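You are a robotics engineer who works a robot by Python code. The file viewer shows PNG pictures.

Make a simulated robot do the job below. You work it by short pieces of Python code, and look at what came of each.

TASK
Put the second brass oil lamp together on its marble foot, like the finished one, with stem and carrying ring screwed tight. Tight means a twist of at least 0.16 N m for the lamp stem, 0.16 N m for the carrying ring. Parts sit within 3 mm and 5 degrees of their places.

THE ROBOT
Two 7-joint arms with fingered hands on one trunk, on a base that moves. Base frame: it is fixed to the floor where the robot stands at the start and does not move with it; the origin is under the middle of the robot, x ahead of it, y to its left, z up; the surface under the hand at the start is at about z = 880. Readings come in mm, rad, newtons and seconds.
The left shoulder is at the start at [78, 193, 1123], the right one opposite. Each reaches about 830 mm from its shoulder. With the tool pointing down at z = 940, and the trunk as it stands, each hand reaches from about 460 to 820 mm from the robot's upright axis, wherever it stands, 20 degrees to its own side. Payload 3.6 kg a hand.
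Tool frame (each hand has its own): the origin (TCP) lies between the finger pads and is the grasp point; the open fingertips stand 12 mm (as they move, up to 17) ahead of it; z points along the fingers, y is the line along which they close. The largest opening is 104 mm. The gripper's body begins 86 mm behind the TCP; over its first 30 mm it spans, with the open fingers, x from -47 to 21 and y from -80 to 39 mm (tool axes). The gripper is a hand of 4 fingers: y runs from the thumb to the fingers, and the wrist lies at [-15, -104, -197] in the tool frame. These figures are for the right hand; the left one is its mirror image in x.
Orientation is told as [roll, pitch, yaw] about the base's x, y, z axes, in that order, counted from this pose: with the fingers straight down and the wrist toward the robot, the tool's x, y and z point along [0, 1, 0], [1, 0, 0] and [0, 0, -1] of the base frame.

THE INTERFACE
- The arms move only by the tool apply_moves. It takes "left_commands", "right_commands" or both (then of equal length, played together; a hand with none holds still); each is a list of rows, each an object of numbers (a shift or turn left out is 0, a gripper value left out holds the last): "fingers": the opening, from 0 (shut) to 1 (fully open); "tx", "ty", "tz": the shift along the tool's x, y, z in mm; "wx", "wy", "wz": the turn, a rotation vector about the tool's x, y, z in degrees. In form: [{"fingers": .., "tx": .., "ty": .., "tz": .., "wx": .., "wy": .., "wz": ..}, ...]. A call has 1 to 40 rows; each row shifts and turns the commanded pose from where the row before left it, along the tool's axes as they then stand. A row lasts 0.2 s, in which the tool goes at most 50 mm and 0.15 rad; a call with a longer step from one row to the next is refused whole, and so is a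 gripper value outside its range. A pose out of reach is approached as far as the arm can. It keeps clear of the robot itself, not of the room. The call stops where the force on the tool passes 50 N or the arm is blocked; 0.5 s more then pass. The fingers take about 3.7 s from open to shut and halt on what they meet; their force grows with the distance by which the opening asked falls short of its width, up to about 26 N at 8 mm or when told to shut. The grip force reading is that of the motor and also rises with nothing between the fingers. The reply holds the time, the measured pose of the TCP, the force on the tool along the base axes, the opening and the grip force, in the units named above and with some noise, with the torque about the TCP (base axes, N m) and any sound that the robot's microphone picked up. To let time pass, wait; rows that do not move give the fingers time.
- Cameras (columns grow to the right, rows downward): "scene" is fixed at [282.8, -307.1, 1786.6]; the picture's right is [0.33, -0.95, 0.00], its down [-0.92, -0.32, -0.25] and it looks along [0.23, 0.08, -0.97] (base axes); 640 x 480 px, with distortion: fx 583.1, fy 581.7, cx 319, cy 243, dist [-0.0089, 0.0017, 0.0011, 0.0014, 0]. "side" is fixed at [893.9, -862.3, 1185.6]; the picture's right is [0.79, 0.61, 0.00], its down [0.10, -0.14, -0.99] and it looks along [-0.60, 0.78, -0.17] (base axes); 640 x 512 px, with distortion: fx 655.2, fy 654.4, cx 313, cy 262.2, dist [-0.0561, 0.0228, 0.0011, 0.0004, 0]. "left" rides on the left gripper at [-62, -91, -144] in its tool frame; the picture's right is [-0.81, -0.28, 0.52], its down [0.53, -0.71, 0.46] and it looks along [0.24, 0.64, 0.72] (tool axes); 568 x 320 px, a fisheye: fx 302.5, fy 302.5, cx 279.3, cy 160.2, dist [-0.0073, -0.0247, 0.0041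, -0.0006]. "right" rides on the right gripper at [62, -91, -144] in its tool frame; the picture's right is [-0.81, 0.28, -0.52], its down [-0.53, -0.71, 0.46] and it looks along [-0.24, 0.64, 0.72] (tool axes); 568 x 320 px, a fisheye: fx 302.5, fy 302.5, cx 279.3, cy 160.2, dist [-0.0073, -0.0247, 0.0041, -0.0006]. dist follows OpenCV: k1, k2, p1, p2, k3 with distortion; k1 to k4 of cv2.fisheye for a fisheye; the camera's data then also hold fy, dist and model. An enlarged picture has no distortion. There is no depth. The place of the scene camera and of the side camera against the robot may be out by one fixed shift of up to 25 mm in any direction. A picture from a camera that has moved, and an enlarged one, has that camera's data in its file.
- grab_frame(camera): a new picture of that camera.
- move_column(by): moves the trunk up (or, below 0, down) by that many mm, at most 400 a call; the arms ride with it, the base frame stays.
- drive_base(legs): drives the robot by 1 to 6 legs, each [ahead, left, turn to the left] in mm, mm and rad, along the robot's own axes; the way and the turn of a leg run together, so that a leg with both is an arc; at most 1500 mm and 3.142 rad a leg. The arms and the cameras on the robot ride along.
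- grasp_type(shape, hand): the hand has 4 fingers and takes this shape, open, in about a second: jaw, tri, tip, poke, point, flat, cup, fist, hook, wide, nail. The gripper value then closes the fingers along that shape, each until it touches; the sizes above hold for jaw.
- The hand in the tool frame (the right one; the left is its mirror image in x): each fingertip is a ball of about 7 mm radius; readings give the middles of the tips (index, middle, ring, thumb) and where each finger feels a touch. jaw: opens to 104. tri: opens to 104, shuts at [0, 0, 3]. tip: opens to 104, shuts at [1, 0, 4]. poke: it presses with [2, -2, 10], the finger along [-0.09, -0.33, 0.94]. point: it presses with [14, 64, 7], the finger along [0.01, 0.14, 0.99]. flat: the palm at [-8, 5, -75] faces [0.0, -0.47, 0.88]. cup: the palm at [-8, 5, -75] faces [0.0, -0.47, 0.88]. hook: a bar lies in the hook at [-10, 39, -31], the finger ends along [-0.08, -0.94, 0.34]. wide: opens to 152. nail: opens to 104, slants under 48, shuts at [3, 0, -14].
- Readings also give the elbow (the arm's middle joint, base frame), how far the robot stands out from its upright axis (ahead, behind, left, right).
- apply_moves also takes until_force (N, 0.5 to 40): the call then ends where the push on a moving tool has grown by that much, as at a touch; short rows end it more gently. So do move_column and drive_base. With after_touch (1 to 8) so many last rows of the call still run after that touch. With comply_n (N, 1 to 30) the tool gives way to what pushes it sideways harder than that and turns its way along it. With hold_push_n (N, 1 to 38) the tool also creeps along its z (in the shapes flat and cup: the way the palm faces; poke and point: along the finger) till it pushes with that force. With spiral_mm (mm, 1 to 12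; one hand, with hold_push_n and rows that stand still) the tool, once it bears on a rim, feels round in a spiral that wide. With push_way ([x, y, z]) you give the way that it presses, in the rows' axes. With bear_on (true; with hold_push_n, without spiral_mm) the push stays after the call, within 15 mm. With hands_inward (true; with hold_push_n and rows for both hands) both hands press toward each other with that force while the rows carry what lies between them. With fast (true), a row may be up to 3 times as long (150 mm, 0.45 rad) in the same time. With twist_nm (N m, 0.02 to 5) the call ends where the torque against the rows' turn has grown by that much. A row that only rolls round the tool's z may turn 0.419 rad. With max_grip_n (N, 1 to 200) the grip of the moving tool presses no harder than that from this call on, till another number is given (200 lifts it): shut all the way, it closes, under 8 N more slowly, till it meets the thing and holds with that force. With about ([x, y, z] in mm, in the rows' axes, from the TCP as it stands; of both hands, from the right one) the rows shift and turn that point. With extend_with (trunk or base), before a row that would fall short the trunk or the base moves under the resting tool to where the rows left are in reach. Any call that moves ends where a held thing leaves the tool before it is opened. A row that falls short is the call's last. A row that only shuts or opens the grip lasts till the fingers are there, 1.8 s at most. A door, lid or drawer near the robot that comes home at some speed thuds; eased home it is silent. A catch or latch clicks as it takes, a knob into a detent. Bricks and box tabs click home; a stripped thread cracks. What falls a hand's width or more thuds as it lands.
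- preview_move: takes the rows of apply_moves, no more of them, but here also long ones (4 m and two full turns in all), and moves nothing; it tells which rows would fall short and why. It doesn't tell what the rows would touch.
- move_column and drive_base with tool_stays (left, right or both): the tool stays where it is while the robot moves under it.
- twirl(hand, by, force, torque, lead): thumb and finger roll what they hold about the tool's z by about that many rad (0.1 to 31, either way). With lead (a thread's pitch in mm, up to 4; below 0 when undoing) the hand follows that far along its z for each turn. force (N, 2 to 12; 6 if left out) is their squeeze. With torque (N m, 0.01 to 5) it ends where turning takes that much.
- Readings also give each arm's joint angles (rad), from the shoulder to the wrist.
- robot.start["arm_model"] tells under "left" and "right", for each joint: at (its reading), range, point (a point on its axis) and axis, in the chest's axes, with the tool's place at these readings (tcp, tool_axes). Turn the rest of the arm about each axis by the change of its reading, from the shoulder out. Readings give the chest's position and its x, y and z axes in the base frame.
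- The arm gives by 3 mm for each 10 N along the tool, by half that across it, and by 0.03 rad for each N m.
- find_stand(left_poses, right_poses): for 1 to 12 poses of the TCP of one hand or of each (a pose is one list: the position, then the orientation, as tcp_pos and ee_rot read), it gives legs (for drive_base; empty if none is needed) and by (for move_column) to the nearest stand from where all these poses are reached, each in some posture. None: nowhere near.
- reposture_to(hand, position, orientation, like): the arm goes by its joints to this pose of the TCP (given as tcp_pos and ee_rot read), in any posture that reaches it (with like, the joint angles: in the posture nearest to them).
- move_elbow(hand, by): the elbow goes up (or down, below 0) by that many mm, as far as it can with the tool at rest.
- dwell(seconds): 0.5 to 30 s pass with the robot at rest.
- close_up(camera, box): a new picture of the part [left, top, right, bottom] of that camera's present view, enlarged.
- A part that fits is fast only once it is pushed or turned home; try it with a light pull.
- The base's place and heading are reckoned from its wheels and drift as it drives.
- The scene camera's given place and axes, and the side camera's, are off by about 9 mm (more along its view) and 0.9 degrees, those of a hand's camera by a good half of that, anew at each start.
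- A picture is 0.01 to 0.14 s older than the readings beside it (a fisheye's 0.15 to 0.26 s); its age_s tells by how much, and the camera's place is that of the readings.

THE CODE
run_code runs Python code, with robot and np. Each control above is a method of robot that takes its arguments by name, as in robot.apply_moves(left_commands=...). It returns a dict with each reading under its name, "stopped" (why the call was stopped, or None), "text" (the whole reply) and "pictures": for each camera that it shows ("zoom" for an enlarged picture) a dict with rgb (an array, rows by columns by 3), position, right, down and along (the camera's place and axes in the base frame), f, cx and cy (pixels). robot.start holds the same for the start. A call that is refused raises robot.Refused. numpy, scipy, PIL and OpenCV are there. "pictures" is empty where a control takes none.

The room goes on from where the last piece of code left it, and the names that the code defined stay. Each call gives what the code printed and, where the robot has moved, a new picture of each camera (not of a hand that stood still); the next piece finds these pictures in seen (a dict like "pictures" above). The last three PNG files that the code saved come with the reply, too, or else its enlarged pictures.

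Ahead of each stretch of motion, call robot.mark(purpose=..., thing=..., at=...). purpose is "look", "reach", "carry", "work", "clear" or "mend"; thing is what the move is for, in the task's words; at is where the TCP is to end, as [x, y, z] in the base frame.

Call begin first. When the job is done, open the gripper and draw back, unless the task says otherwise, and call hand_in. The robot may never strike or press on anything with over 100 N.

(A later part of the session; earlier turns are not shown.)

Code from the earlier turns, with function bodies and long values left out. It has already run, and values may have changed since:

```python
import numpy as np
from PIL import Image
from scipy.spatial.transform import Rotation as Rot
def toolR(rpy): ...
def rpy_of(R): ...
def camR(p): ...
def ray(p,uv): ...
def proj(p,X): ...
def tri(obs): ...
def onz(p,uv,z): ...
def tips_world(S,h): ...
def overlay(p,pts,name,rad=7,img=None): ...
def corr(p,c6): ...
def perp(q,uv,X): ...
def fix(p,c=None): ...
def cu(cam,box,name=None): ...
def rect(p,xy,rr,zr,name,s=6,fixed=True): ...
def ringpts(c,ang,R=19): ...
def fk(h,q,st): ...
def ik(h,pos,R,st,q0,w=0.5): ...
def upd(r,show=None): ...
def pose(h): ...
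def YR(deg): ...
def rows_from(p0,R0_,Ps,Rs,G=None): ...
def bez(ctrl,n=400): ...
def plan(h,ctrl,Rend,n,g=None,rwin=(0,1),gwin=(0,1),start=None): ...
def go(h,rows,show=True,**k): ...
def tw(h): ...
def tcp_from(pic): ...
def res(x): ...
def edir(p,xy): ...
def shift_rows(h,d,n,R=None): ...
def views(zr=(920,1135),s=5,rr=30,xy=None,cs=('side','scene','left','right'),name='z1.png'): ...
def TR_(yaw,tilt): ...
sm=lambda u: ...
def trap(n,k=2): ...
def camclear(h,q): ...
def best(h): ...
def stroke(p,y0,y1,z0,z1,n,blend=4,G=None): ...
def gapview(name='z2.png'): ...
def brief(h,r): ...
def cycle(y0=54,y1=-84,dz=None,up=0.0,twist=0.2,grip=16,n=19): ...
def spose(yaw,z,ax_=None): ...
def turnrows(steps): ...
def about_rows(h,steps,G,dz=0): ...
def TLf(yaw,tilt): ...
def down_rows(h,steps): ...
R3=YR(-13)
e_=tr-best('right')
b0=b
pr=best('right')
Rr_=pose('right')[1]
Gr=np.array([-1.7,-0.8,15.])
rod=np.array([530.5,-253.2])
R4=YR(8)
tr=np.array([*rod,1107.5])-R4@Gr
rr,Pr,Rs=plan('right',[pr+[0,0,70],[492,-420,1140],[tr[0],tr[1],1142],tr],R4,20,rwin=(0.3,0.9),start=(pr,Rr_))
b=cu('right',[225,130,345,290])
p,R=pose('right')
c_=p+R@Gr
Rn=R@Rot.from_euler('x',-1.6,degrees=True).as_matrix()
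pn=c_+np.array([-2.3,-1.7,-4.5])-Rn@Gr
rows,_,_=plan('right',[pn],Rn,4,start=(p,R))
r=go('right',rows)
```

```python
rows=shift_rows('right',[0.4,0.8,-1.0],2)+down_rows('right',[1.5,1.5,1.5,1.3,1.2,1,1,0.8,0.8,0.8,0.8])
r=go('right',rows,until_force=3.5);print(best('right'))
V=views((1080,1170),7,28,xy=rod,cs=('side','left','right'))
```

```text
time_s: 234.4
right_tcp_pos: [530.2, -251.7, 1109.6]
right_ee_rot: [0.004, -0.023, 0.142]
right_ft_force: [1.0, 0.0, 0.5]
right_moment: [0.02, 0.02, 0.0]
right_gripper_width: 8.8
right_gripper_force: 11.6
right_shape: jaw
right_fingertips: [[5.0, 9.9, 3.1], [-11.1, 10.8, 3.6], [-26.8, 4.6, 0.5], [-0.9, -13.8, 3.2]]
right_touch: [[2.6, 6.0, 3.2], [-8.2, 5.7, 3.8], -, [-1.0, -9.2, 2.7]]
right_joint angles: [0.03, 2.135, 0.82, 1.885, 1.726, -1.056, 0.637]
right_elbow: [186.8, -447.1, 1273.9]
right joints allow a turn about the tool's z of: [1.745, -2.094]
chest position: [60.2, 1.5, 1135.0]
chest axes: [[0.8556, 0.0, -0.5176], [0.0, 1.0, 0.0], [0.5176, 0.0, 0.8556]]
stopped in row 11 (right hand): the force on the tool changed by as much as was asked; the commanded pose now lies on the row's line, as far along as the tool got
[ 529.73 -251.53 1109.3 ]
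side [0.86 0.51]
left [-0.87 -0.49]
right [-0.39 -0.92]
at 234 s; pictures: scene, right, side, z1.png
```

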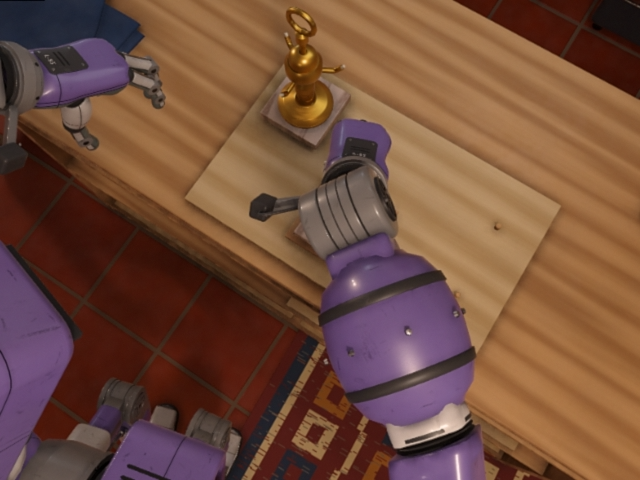

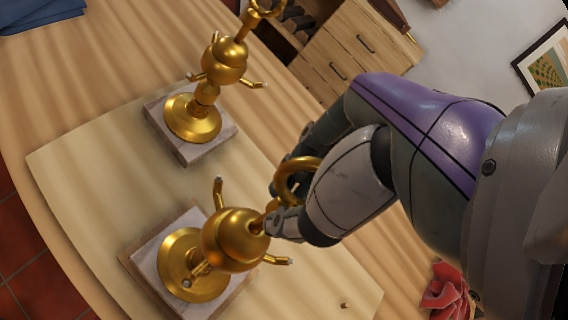

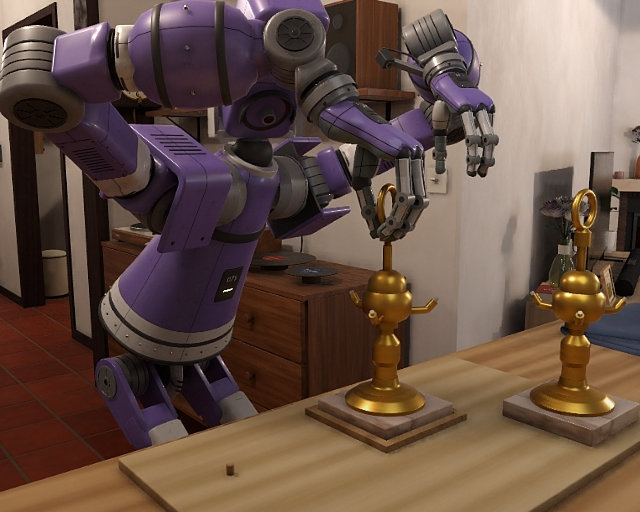

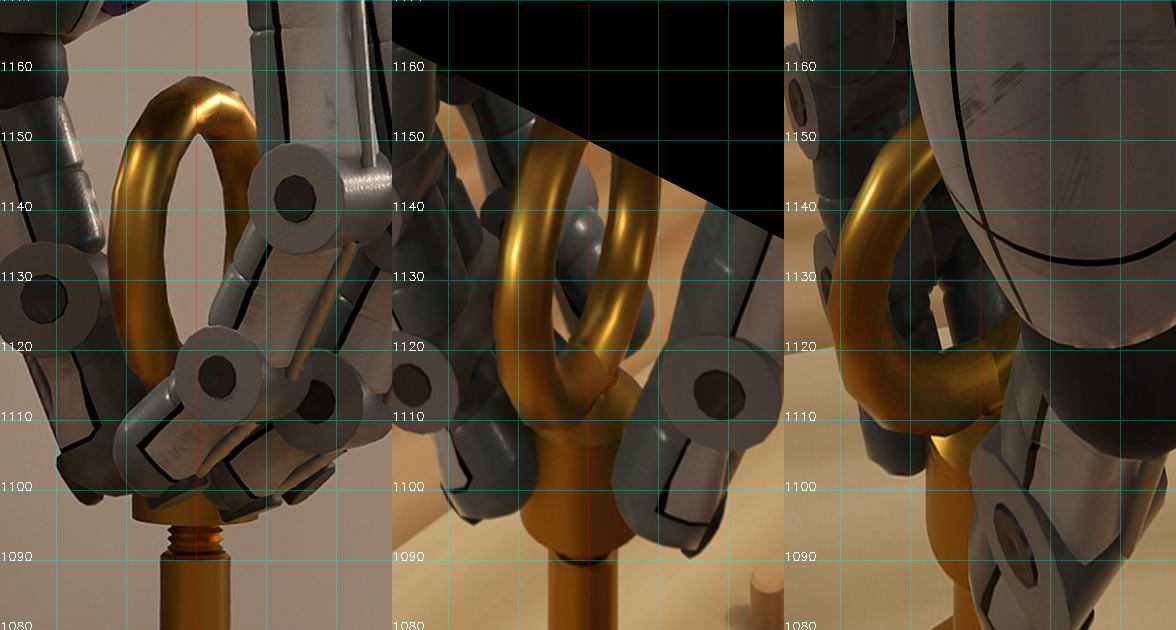

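```python
def ringgap(name='z2.png',ref=None):
    g=cu('side',[368,222,408,256]);im=rect(g,rod,14,(1083,1110),None,20)
    if ref is not None: im=np.hstack([rect(ref,rod,14,(1083,1110),None,20),im])
    Image.fromarray(im).save(name);return g
rg0=ringgap()
robot.mark(purpose='work',thing='carrying ring',at=[530.5,-253.,1108.])
Gs=np.array([-2,-1.2,3.3])
steps=np.diff(np.concatenate([[0],trap(12,2)]))*78
p,R=pose('right');c_=p+R@Gs;Ps=[];Rs=[]
for i,a_ in enumerate(np.cumsum(steps)):
    Q=Rot.from_euler('z',-a_,degrees=True).as_matrix();Ps.append(c_+Q@(p-c_)-np.array([0,0,1.25*a_/360+1.0*min(1,(i+1)/2)]));Rs.append(Q@R)
r=go('right',rows_from(p,R,Ps,Rs),twist_nm=0.12);print(best('right'))
rg1=ringgap(ref=rg0);V=views((1080,1170),7,28,xy=rod,cs=('side','left','right'))
```

```text
time_s: 237.2
right_tcp_pos: [530.1, -254.6, 1110.0]
right_ee_rot: [0.009, -0.027, -1.224]
right_ft_force: [3.2, 1.9, 1.0]
right_moment: [0.03, -0.03, 0.02]
right_gripper_width: 7.5
right_gripper_force: 11.8
right_shape: jaw
right_fingertips: [[5.5, 10.2, 4.5], [-11.5, 8.7, 4.2], [-26.8, 4.6, 0.5], [0.2, -13.9, 3.2]]
right_touch: [[3.0, 5.8, 2.9], [-8.8, 5.5, 2.6], -, [1.1, -8.9, 3.7]]
right_joint angles: [-0.113, 2.559, 0.866, 1.702, 1.674, -1.71, 2.019]
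right_elbow: [260.4, -346.4, 1327.3]
right joints allow a turn about the tool's z of: [0.175, -3.491]
chest position: [60.6, 1.7, 1134.5]
chest axes: [[0.8552, -0.0001, -0.5183], [0.0, 1.0, -0.0002], [0.5183, 0.0001, 0.8552]]
[ 531.02 -254.83 1110.23]
side [0.86 0.51]
left [-0.87 -0.49]
right [-0.98  0.19]
at 237 s; pictures: scene, right, side, z2.png, z1.png
```

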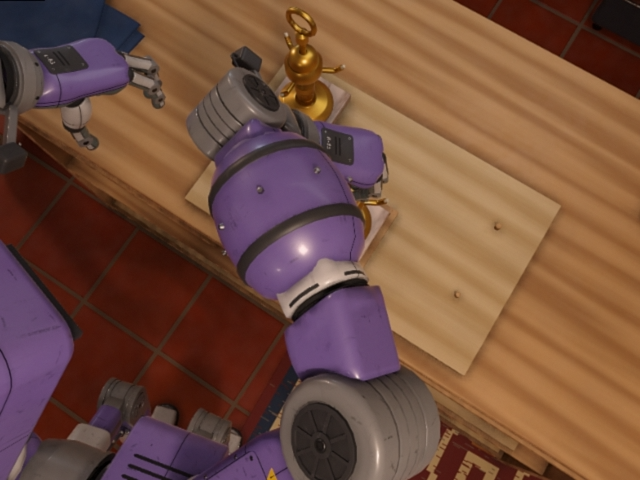

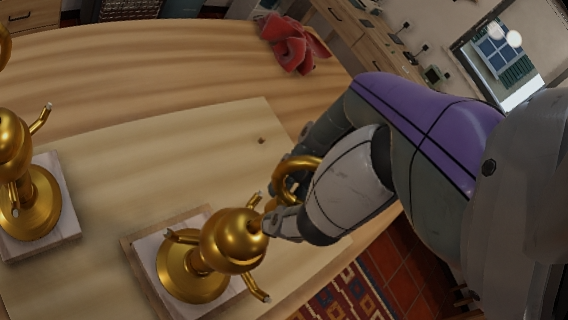

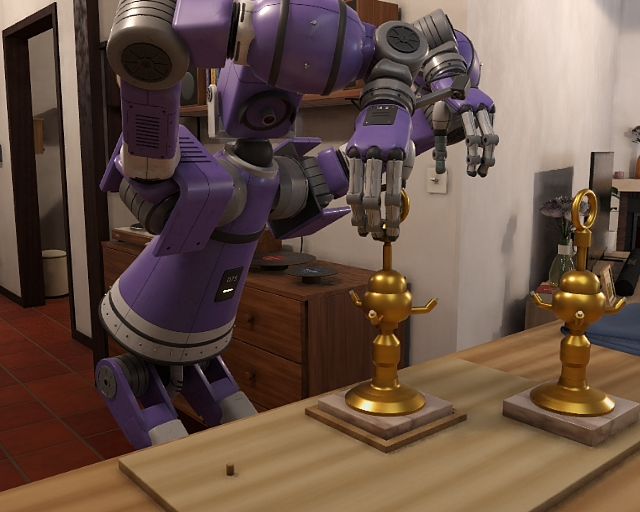

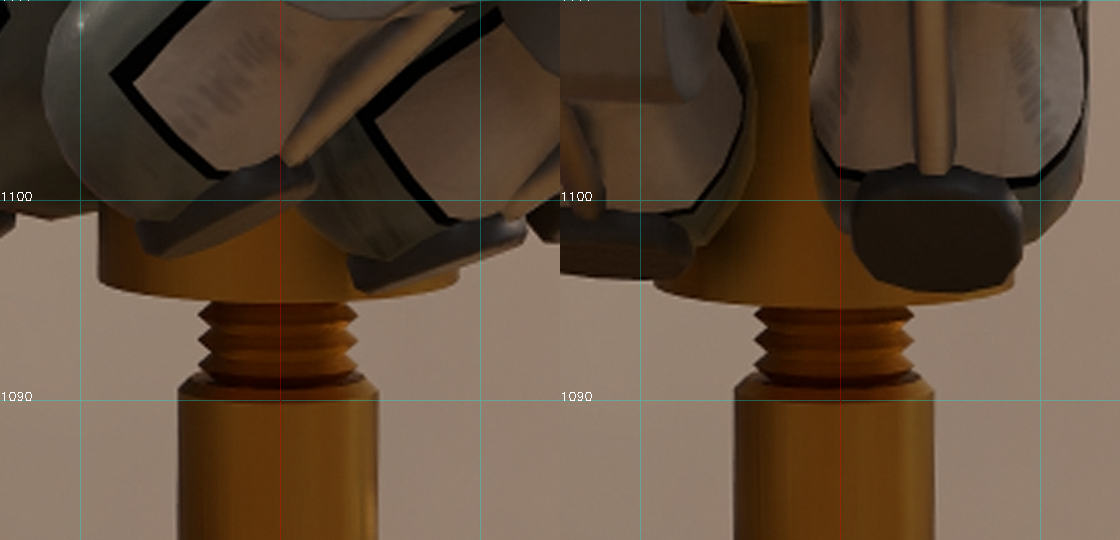

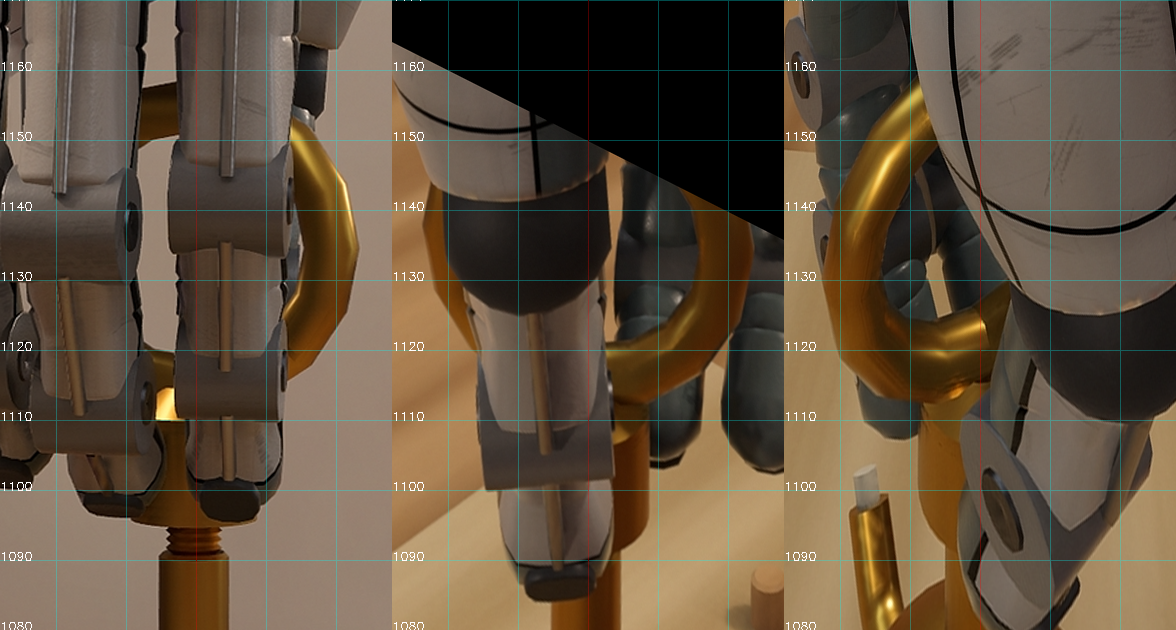

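```python
r=go('right',[dict(fingers=0.6)],False);brief('right',r)
p=best('right');R=pose('right')[1];TH=np.array([-0.3,-59.4,2.1])
def thumbpose(rad,ang,z,yaw):
    R_=YR(yaw);return np.array([rod[0]+rad*np.cos(np.radians(ang)),rod[1]+rad*np.sin(np.radians(ang)),z])-R_@TH,R_
t0=p+R@TH;r0=np.hypot(*(t0[:2]-rod));a0=np.degrees(np.arctan2(t0[1]-rod[1],t0[0]-rod[0]));print(t0,r0,a0)
Ps=[];Rs=[];G=[];dR=Rot.from_matrix(YR(-70).T@R).as_rotvec()
for i in range(1,11):
    k=i/10;yaw=-70+50*sm(k*0.75)/sm(0.75)
    P_,R_=thumbpose(r0+(20.5-r0)*sm((k-0.3)/0.7),a0-20*np.clip((k-0.7)/0.3,0,1)**2,t0[2]+(1145-t0[2])*sm(k/0.8),yaw)
    R2_=R_@Rot.from_rotvec(dR*(1-sm(k*2))).as_matrix();Ps.append(P_+R_@TH-R2_@TH);Rs.append(R2_);G.append(1.0)
ang=a0-20
for i,s_ in enumerate([18]+[24]*27+[16,8]):
    ang-=s_;yaw=-20+28*(1-(1-min(1,(i+1)/10))**2)
    P_,R_=thumbpose(20.5,ang,1145-1.25*max(0,52-ang)/360,yaw);Ps.append(P_);Rs.append(R_);G.append(None)
print(np.array([R_.T@(np.array([*rod,1135])-P_) for P_,R_ in zip(Ps[:14],Rs[:14])]).round(),ang)
rows=rows_from(p,R,Ps,Rs,G);pv=robot.preview_move(right_commands=rows)['text'];print(pv)
if pv.startswith('every'):
    r=go('right',rows);cmd=(Ps[-1],Rs[-1]);print(best('right'),cmd[0])
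    rg1=ringgap(ref=rg0);V=views((1080,1180),6,40,xy=rod,cs=('side','scene','right'))
```

```text
238.9 [531.8, -254.1, 1109.2] -69.8 F [0.87, 0.32, 0.68] M [-0.02, 0.04, 0.04] w 62.4 0.0 None []
[ 510.35 -199.05 1105.2 ] 57.77453859479179 110.41192220843216
[[ -1.  -1. -24.]
 [ -4.  -1. -20.]
 [ -8.  -2. -15.]
 [-12.  -5.  -8.]
 [-16. -12.  -0.]
 [-18. -20.   6.]
 [-19. -29.  10.]
 [-18. -38.  12.]
 [-18. -46.  12.]
 [-20. -52.  12.]
 [-21. -60.  12.]
 [-18. -70.  12.]
 [-11. -77.  12.]
 [ -1. -80.  12.]] -599.5880777915679
every row is in reach
right fingertips at the last pose, as now bent (base frame): [[616.0, -216.0, 1140.0], [618.0, -233.0, 1140.0], [622.0, -249.0, 1144.0], [541.0, -232.0, 1141.0]]
time_s: 247.4
right_tcp_pos: [579.0, -229.0, 1145.2]
right_ee_rot: [0.006, -0.003, 0.141]
right_ft_force: [2.7, -4.0, 1.9]
right_moment: [0.06, 0.13, 0.22]
right_gripper_width: 95.0
right_gripper_force: 0.0
right_shape: jaw
right_fingertips: [[5.4, 59.4, 2.8], [-10.6, 59.6, 3.8], [-27.4, 60.0, -0.3], [2.4, -59.8, 1.3]]
right_touch: [-, -, -, [6.8, -61.1, -14.8]]
right_joint angles: [-0.22, 2.279, 1.122, 1.6, 1.749, -1.189, 0.56]
right_elbow: [239.0, -409.7, 1273.9]
right joints allow a turn about the tool's z of: [1.047, -1.396]
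chest position: [59.5, -0.4, 1133.6]
chest axes: [[0.8551, 0.0002, -0.5185], [0.0, 1.0, 0.0004], [0.5185, -0.0003, 0.8551]]
[ 579.   -228.59 1144.62] [ 578.9  -226.96 1144.84]
side [0.86 0.51]
scene [ 0.22 -0.98]
right [-0.76 -0.65]
at 249 s; pictures: scene, right, side, z2.png, z1.png
```

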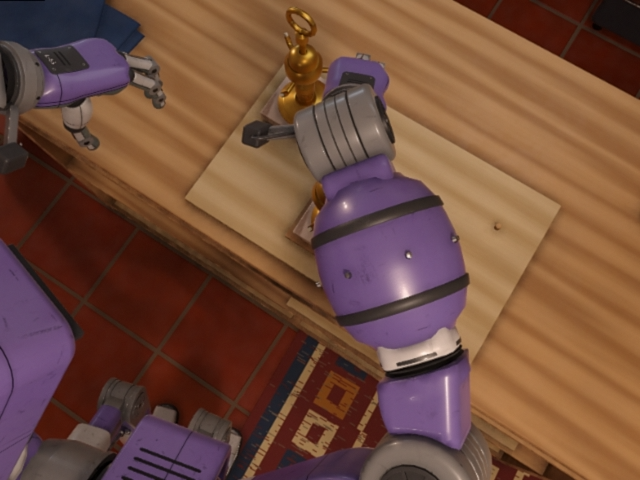

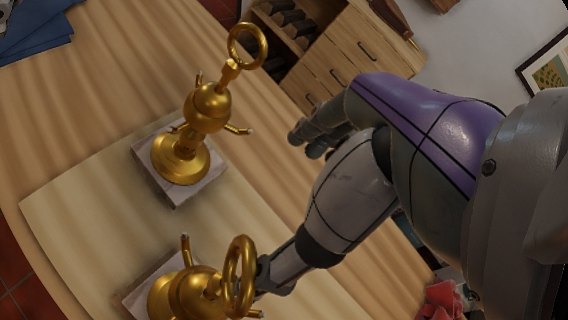

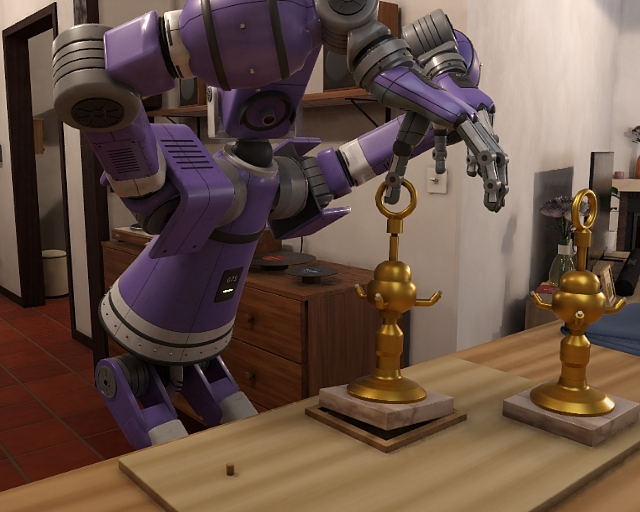

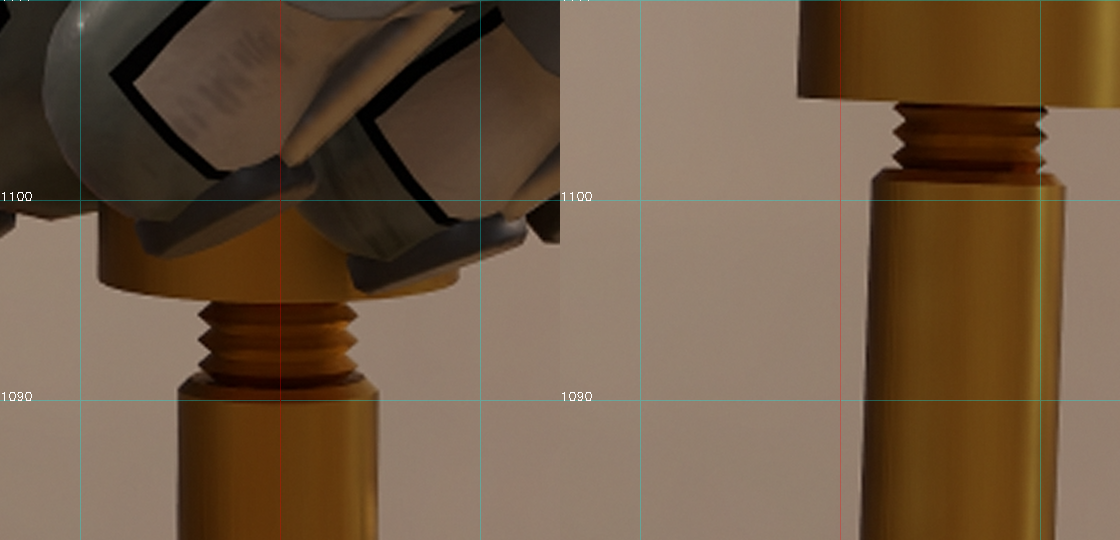

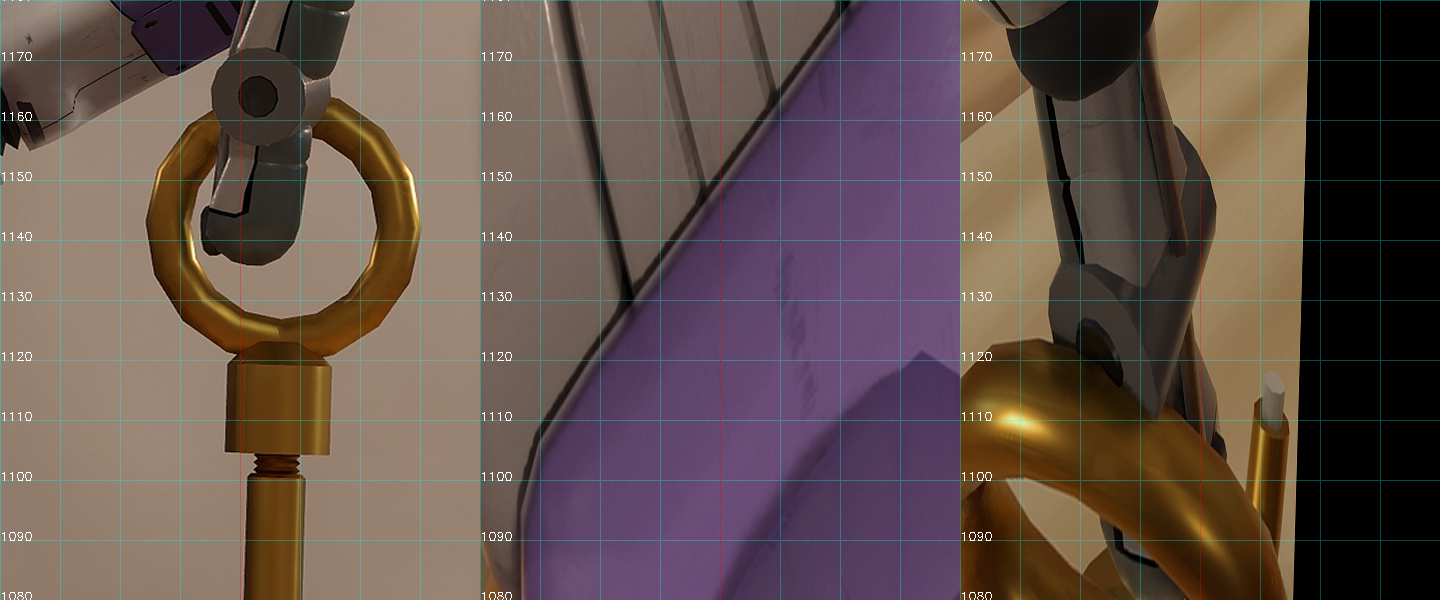

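```python
a=cu('side',[295,340,480,470],'z1.png');l=cu('left',[375,0,520,175],'z2.png');s_=cu('side',[290,160,490,460],'z3.png')
```

```text
at 252 s; pictures: z1.png, z2.png, z3.png
```

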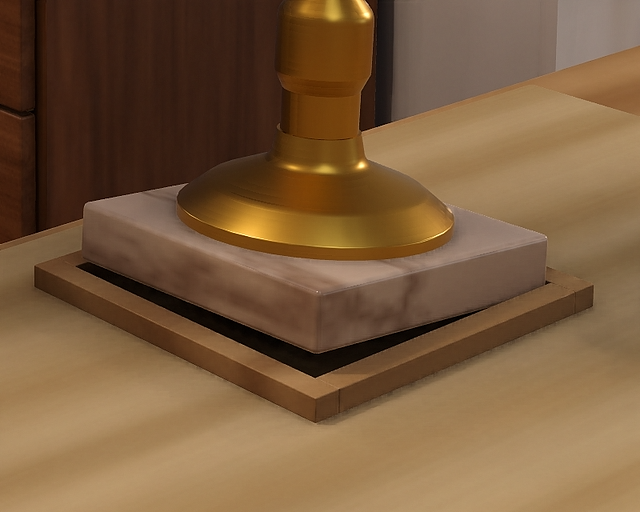

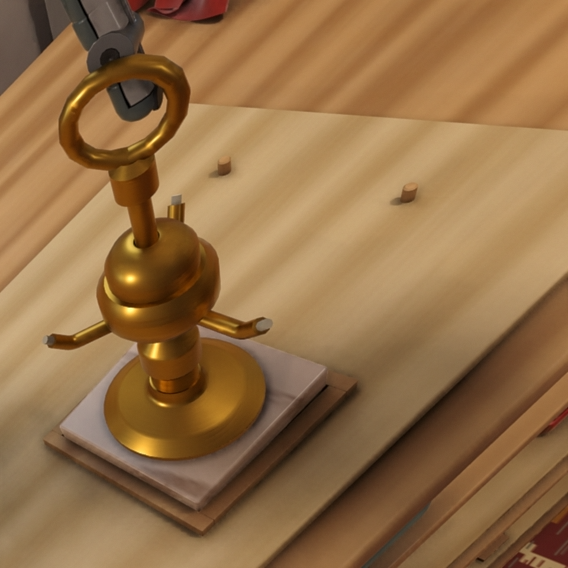

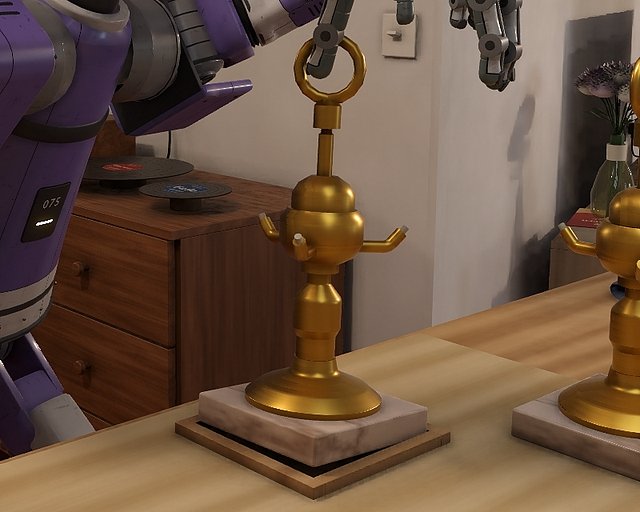

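```python
robot.mark(purpose='mend',thing='second brass oil lamp',at=[593.,-264.,1139.])
r=go('right',shift_rows('right',[13.5,-37,-5.5],20)+[{},{}]);print(best('right'))
a=cu('side',[295,340,480,470]);l=cu('left',[375,0,520,175]);Image.fromarray(np.hstack([a['rgb'],l['rgb'][:512]])).save('z3.png')
rg2=ringgap(ref=rg0);V=views((1080,1180),6,40,xy=rod,cs=('side','left','right'))
```

```text
time_s: 256.2
right_tcp_pos: [591.7, -262.5, 1138.4]
right_ee_rot: [0.005, -0.005, 0.136]
right_ft_force: [-0.6, 0.2, -0.6]
right_mean force: [0.04, -0.13, 0.14]
right_moment: [0.03, -0.01, 0.0]
right_gripper_width: 100.1
right_gripper_force: 0.1
right_shape: jaw
right_fingertips: [[5.4, 59.4, 2.8], [-10.6, 59.6, 3.8], [-27.4, 60.0, -0.3], [0.4, -60.4, 1.6]]
right_joint angles: [-0.241, 2.243, 1.107, 1.524, 1.759, -1.175, 0.452]
right_elbow: [238.8, -418.9, 1264.3]
right joints allow a turn about the tool's z of: [1.222, -1.222]
chest position: [59.3, 0.0, 1133.7]
chest axes: [[0.8552, 0.0, -0.5183], [0.0, 1.0, 0.0], [0.5183, 0.0, 0.8552]]
[ 591.67 -263.3  1138.59]
side [0.86 0.51]
left [-0.87 -0.5 ]
right [-0.6 -0.8]
at 256 s; pictures: scene, right, side, z3.png, z2.png, z1.png
```

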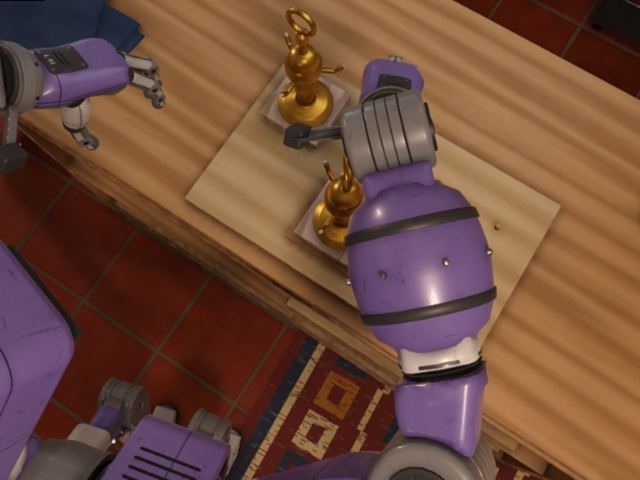

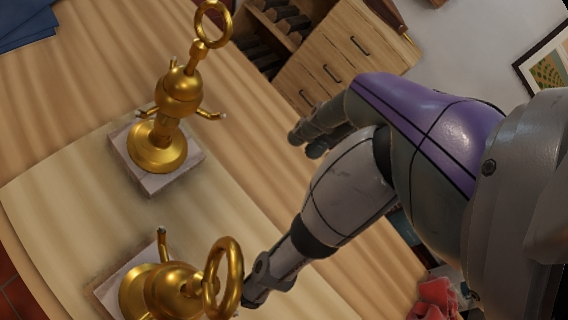

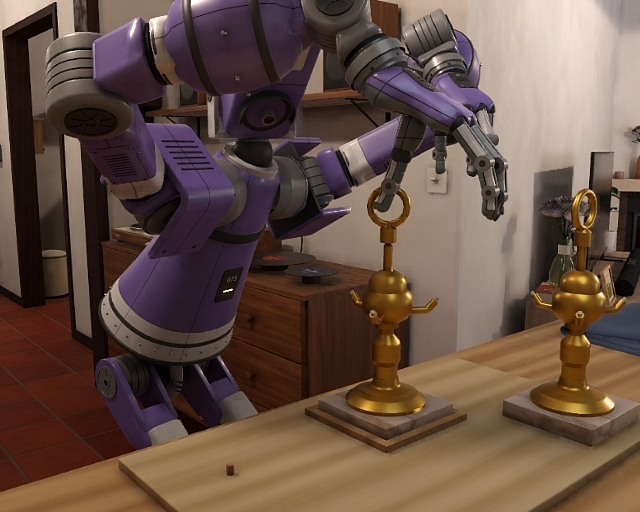

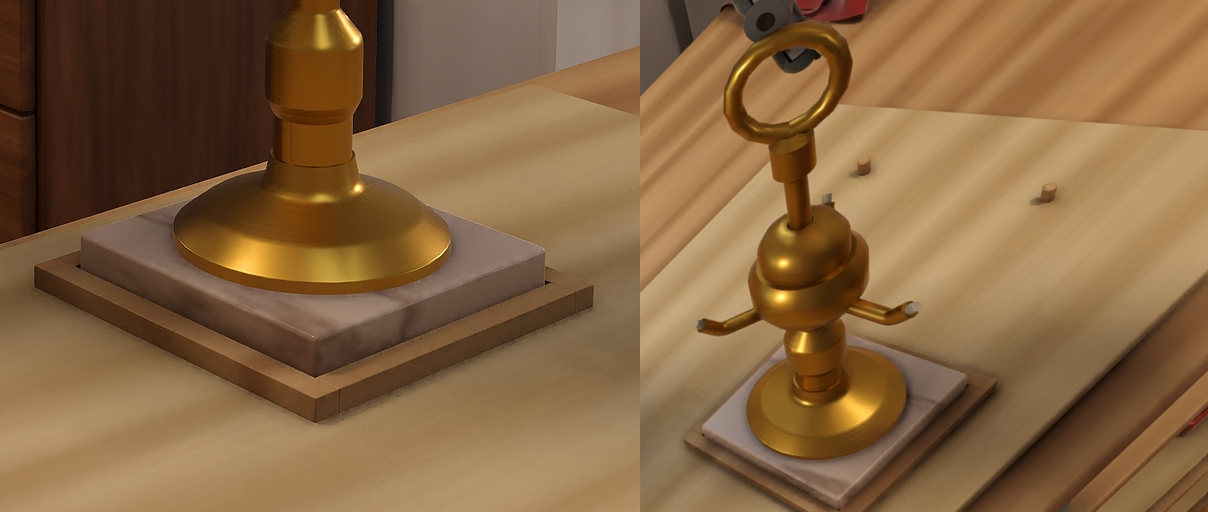

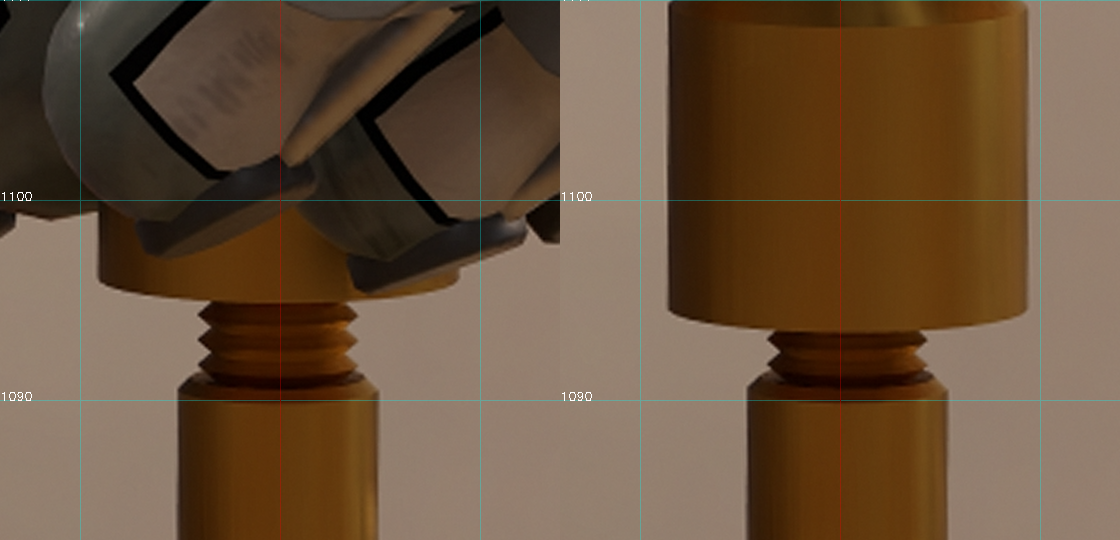

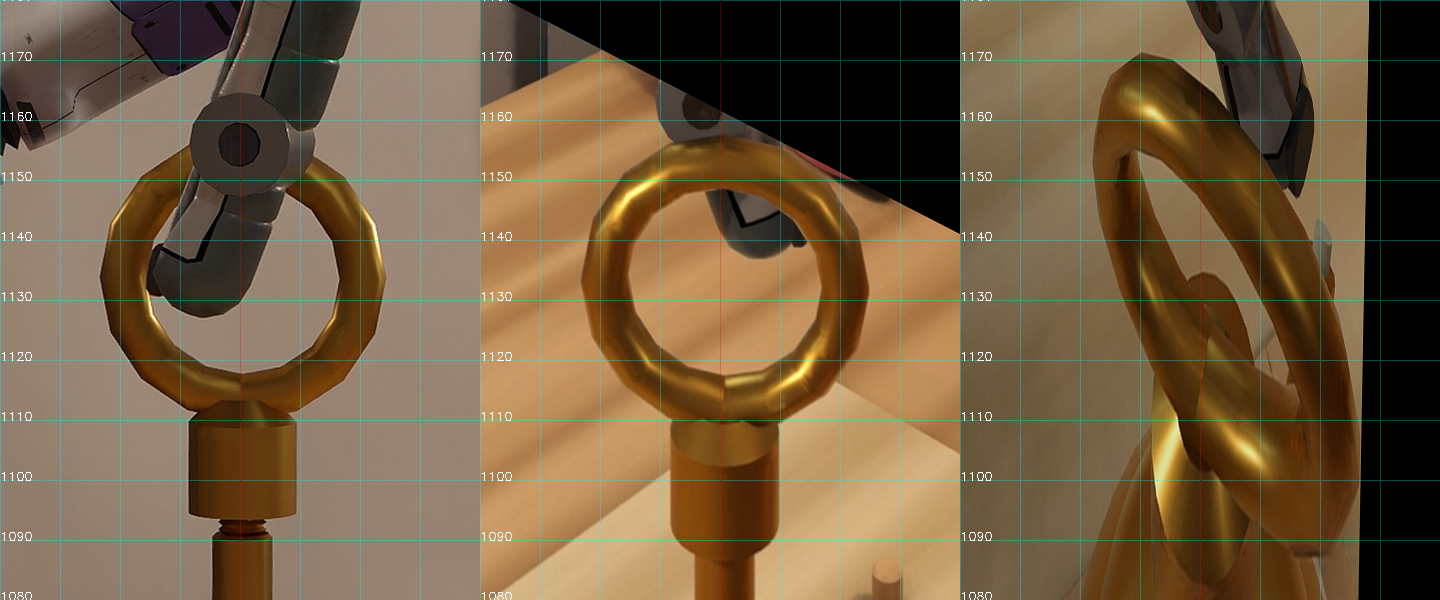

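```python
rod=np.array([530.9,-253.1]);TH=np.array([0.2,-47.3,3.0])
p=best('right');R=pose('right')[1]
pn,Rn=thumbpose(22.5,-90,1133.7+9.5,8)
rows,_,_=plan('right',[pn],Rn,7,g=(0.9,0.76),gwin=(0,0.4),start=(p,R))
robot.mark(purpose='mend',thing='carrying ring',at=[float(v) for v in pn])
r=go('right',rows);print(best('right'),pn,tw('right')[3])
V=views((1100,1190),6,40,xy=rod,cs=('side','left','right','scene'))
```

```text
time_s: 257.9
right_tcp_pos: [580.2, -269.9, 1146.6]
right_ee_rot: [-0.005, 0.001, 0.136]
right_ft_force: [-0.3, 0.2, -1.0]
right_moment: [0.02, -0.01, 0.02]
right_gripper_width: 81.4
right_gripper_force: 0.0
right_shape: jaw
right_fingertips: [[6.2, 45.7, 3.3], [-11.2, 46.8, 3.4], [-26.9, 46.6, 0.0], [0.1, -47.9, 2.7]]
right_joint angles: [-0.206, 2.217, 1.103, 1.559, 1.758, -1.208, 0.454]
right_elbow: [230.6, -425.2, 1269.9]
right joints allow a turn about the tool's z of: [1.396, -1.396]
chest position: [59.3, 0.0, 1133.7]
chest axes: [[0.8552, 0.0, -0.5183], [0.0, 1.0, 0.0], [0.5183, 0.0, 0.8552]]
[ 579.87 -269.55 1145.8 ] [ 577.77 -269.22 1146.2 ] [ 532.73 -276.31 1143.95]
side [0.86 0.51]
left [-0.87 -0.5 ]
right [-0.47 -0.88]
scene [ 0.22 -0.98]
at 258 s; pictures: scene, right, side, z1.png
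```

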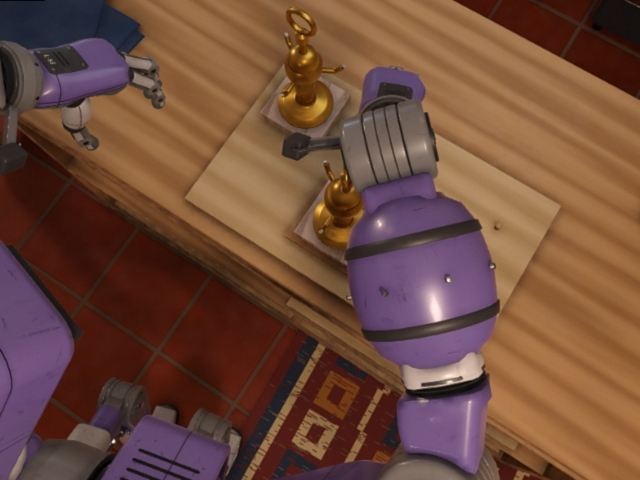

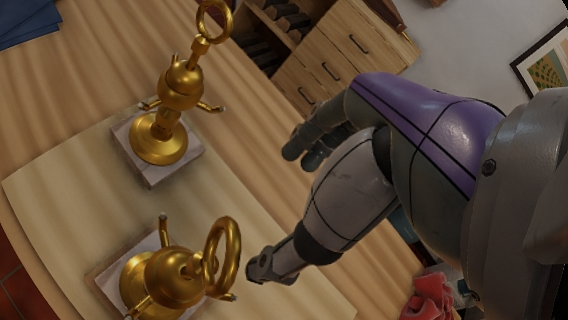

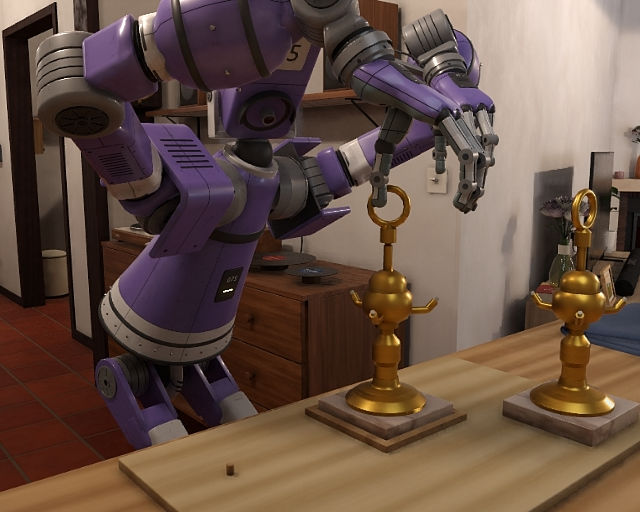

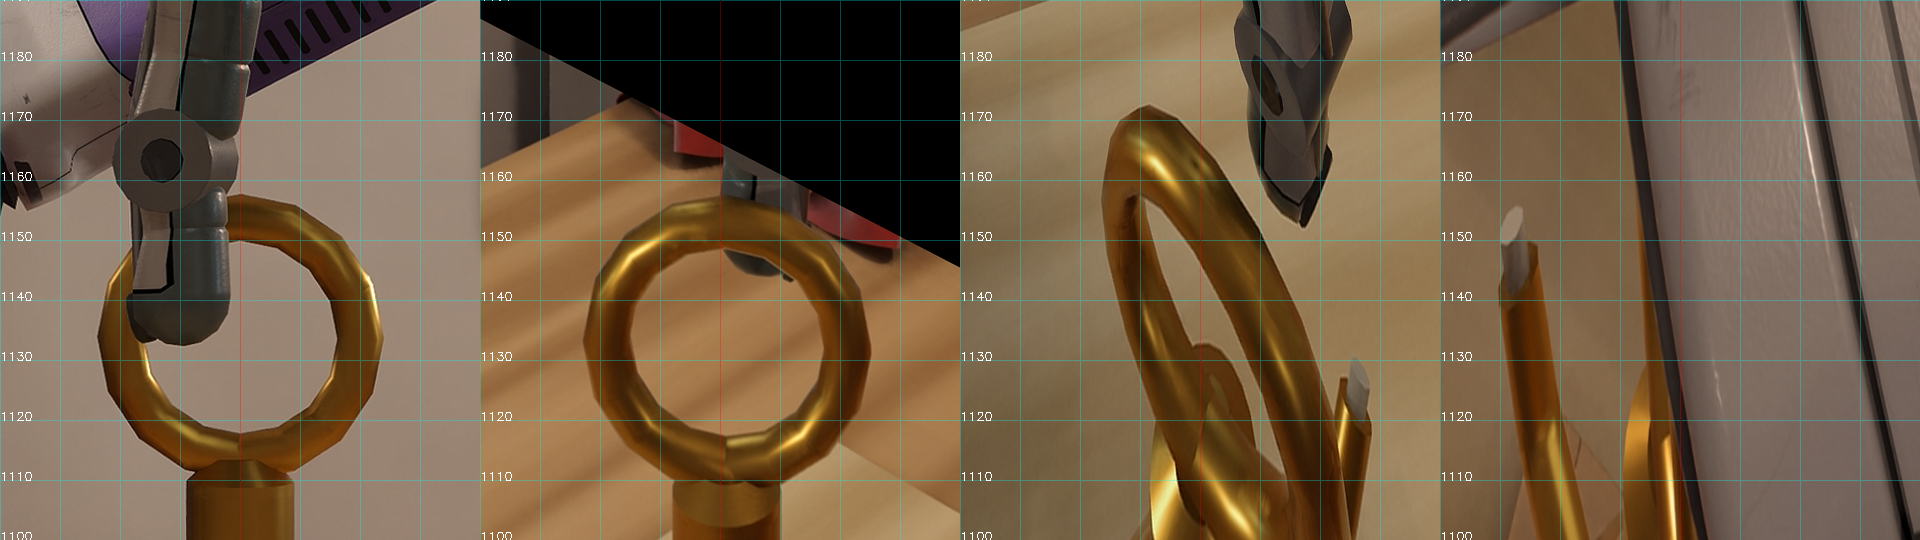

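```python
rod=np.array([530.5,-253.2]);TH=np.array([0.2,-47.7,3.0])
p=best('right');R=YR(7.8);t0=p+R@TH
cr=dict(ang=np.degrees(np.arctan2(t0[1]-rod[1],t0[0]-rod[0])),p=p,z=1143.3)
def crank(total,step=12.5,rad=22,guard=3):
    n=int(np.ceil(total/step));Ps=[]
    for i in range(1,n+1): Ps.append(thumbpose(rad,cr['ang']-total*i/n,cr['z']-1.25*total*i/n/360,7.8)[0])
    r=go('right',rows_from(cr['p'],R,Ps,[R]*n),False,until_force=guard);brief('right',r)
    cr.update(ang=cr['ang']-total,z=cr['z']-1.25*total/360,p=Ps[-1])
    t=best('right')+pose('right')[1]@np.array(r['right_fingertips'][3])
    print('  thumb r %.1f az %.0f (cmd %.0f) z %.1f'%(np.hypot(*(t[:2]-rod)),np.degrees(np.arctan2(t[1]-rod[1],t[0]-rod[0])),cr['ang'],t[2]),r.get('right_touch'),best('right')-cr['p'])
    return r
robot.mark(purpose='work',thing='carrying ring',at=[578.,-247.,1143.])
print(cr);r=crank(150)
rg2=ringgap(ref=rg0);V=views((1080,1180),6,40,xy=rod,cs=('side','left','right'))
```

```text
{'ang': np.float64(-84.73263092625108), 'p': array([ 579.87, -269.55, 1145.8 ]), 'z': 1143.3}
260.8 [563.0, -229.2, 1146.8] 7.8 F [-1.7, 0.1, 1.3] M [0.04, 0.03, -0.01] w 79.7 0.0 None []
  thumb r 24.9 az 128 (cmd -235) z 1144.2 [None, None, None, [-0.3, -41.8, 5.4]] [-1.93 -0.16  1.14]
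side [0.86 0.51]
left [-0.87 -0.5 ]
right [-0.69 -0.72]
at 261 s; pictures: scene, right, side, z2.png, z1.png
```

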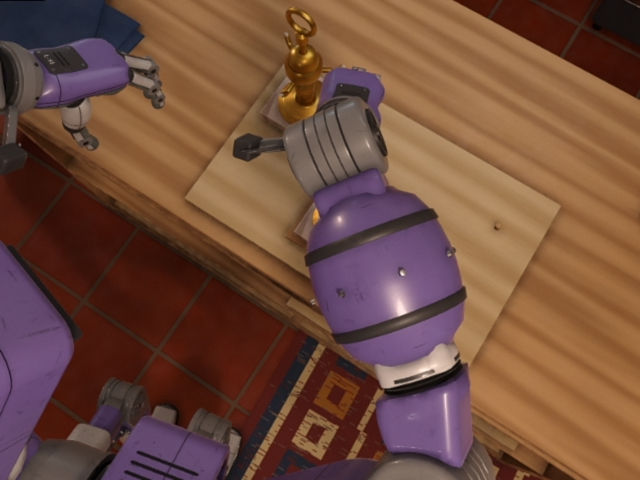

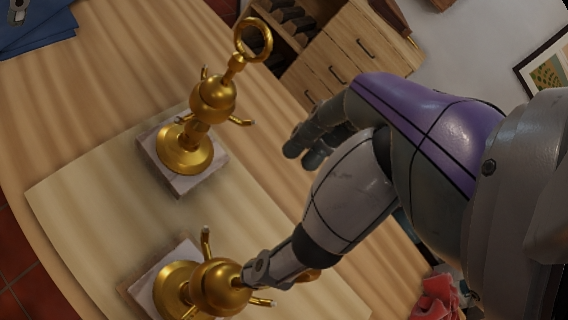

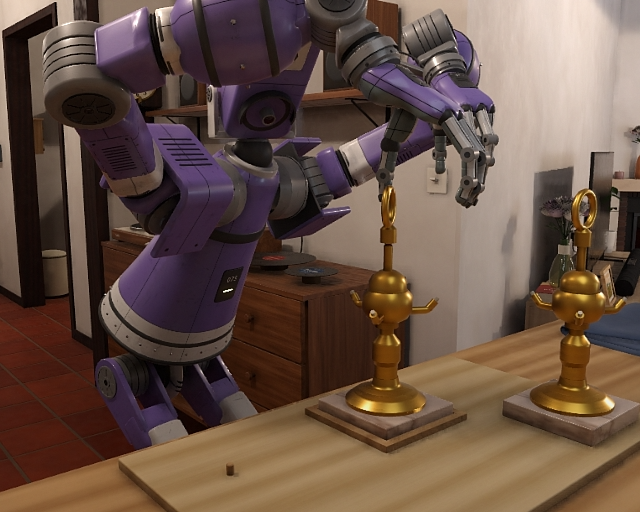

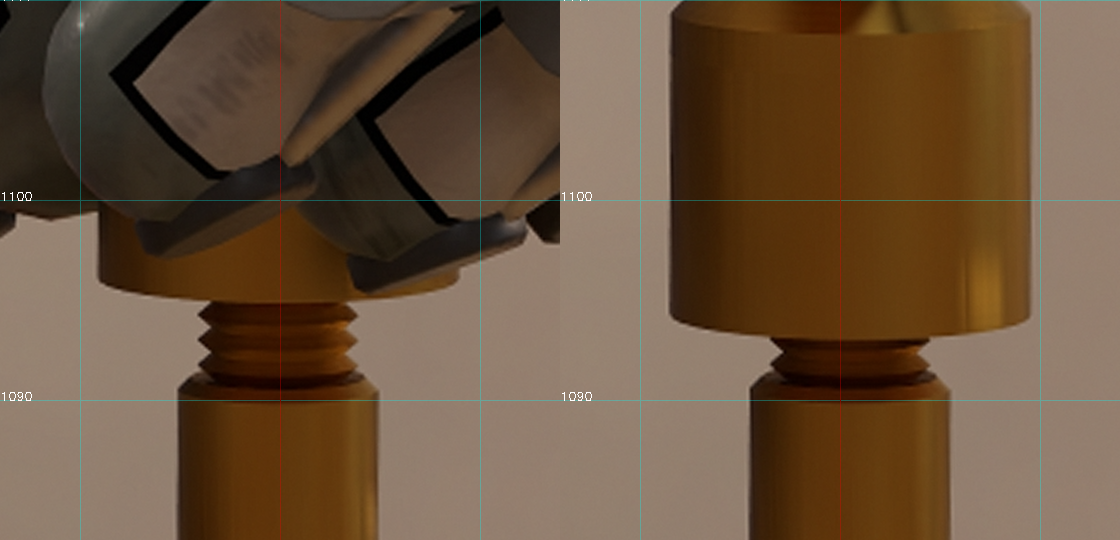

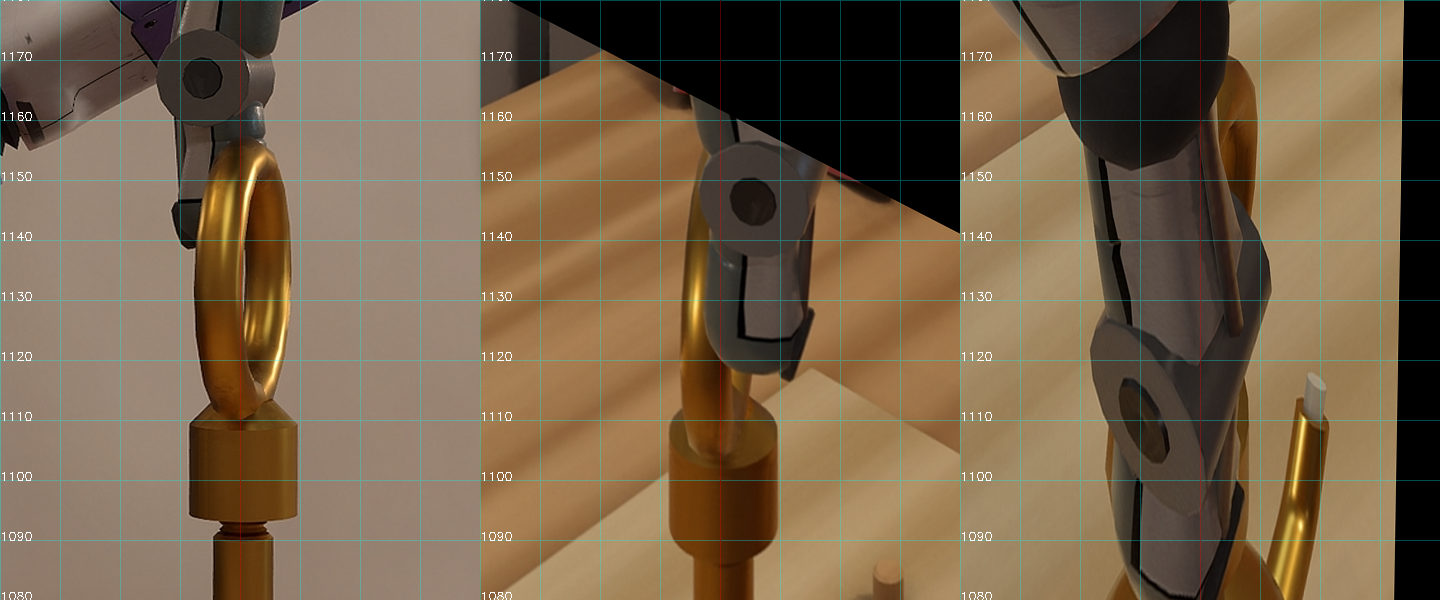

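```python
cr['p']=cr['p']+np.array([-1.3,0,1.0]);cr['z']-=1.0
r=crank(450,rad=21.3,step=12.9,guard=3.5)
rg2=ringgap(ref=rg0);V=views((1080,1180),6,40,xy=rod,cs=('side','left','right'))
```

```text
268.3 [594.9, -234.6, 1145.0] 7.7 F [-0.6, 1.9, 0.2] M [-0.04, 0.01, -0.07] w 79.3 0.1 None []
  thumb r 22.8 az 33 (cmd -685) z 1141.5 [None, None, None, [-6.8, -48.0, 3.5]] [-0.14 -0.25  1.39]
side [0.86 0.51]
left [-0.87 -0.5 ]
right [-0.84 -0.55]
at 268 s; pictures: scene, right, side, z2.png, z1.png
```

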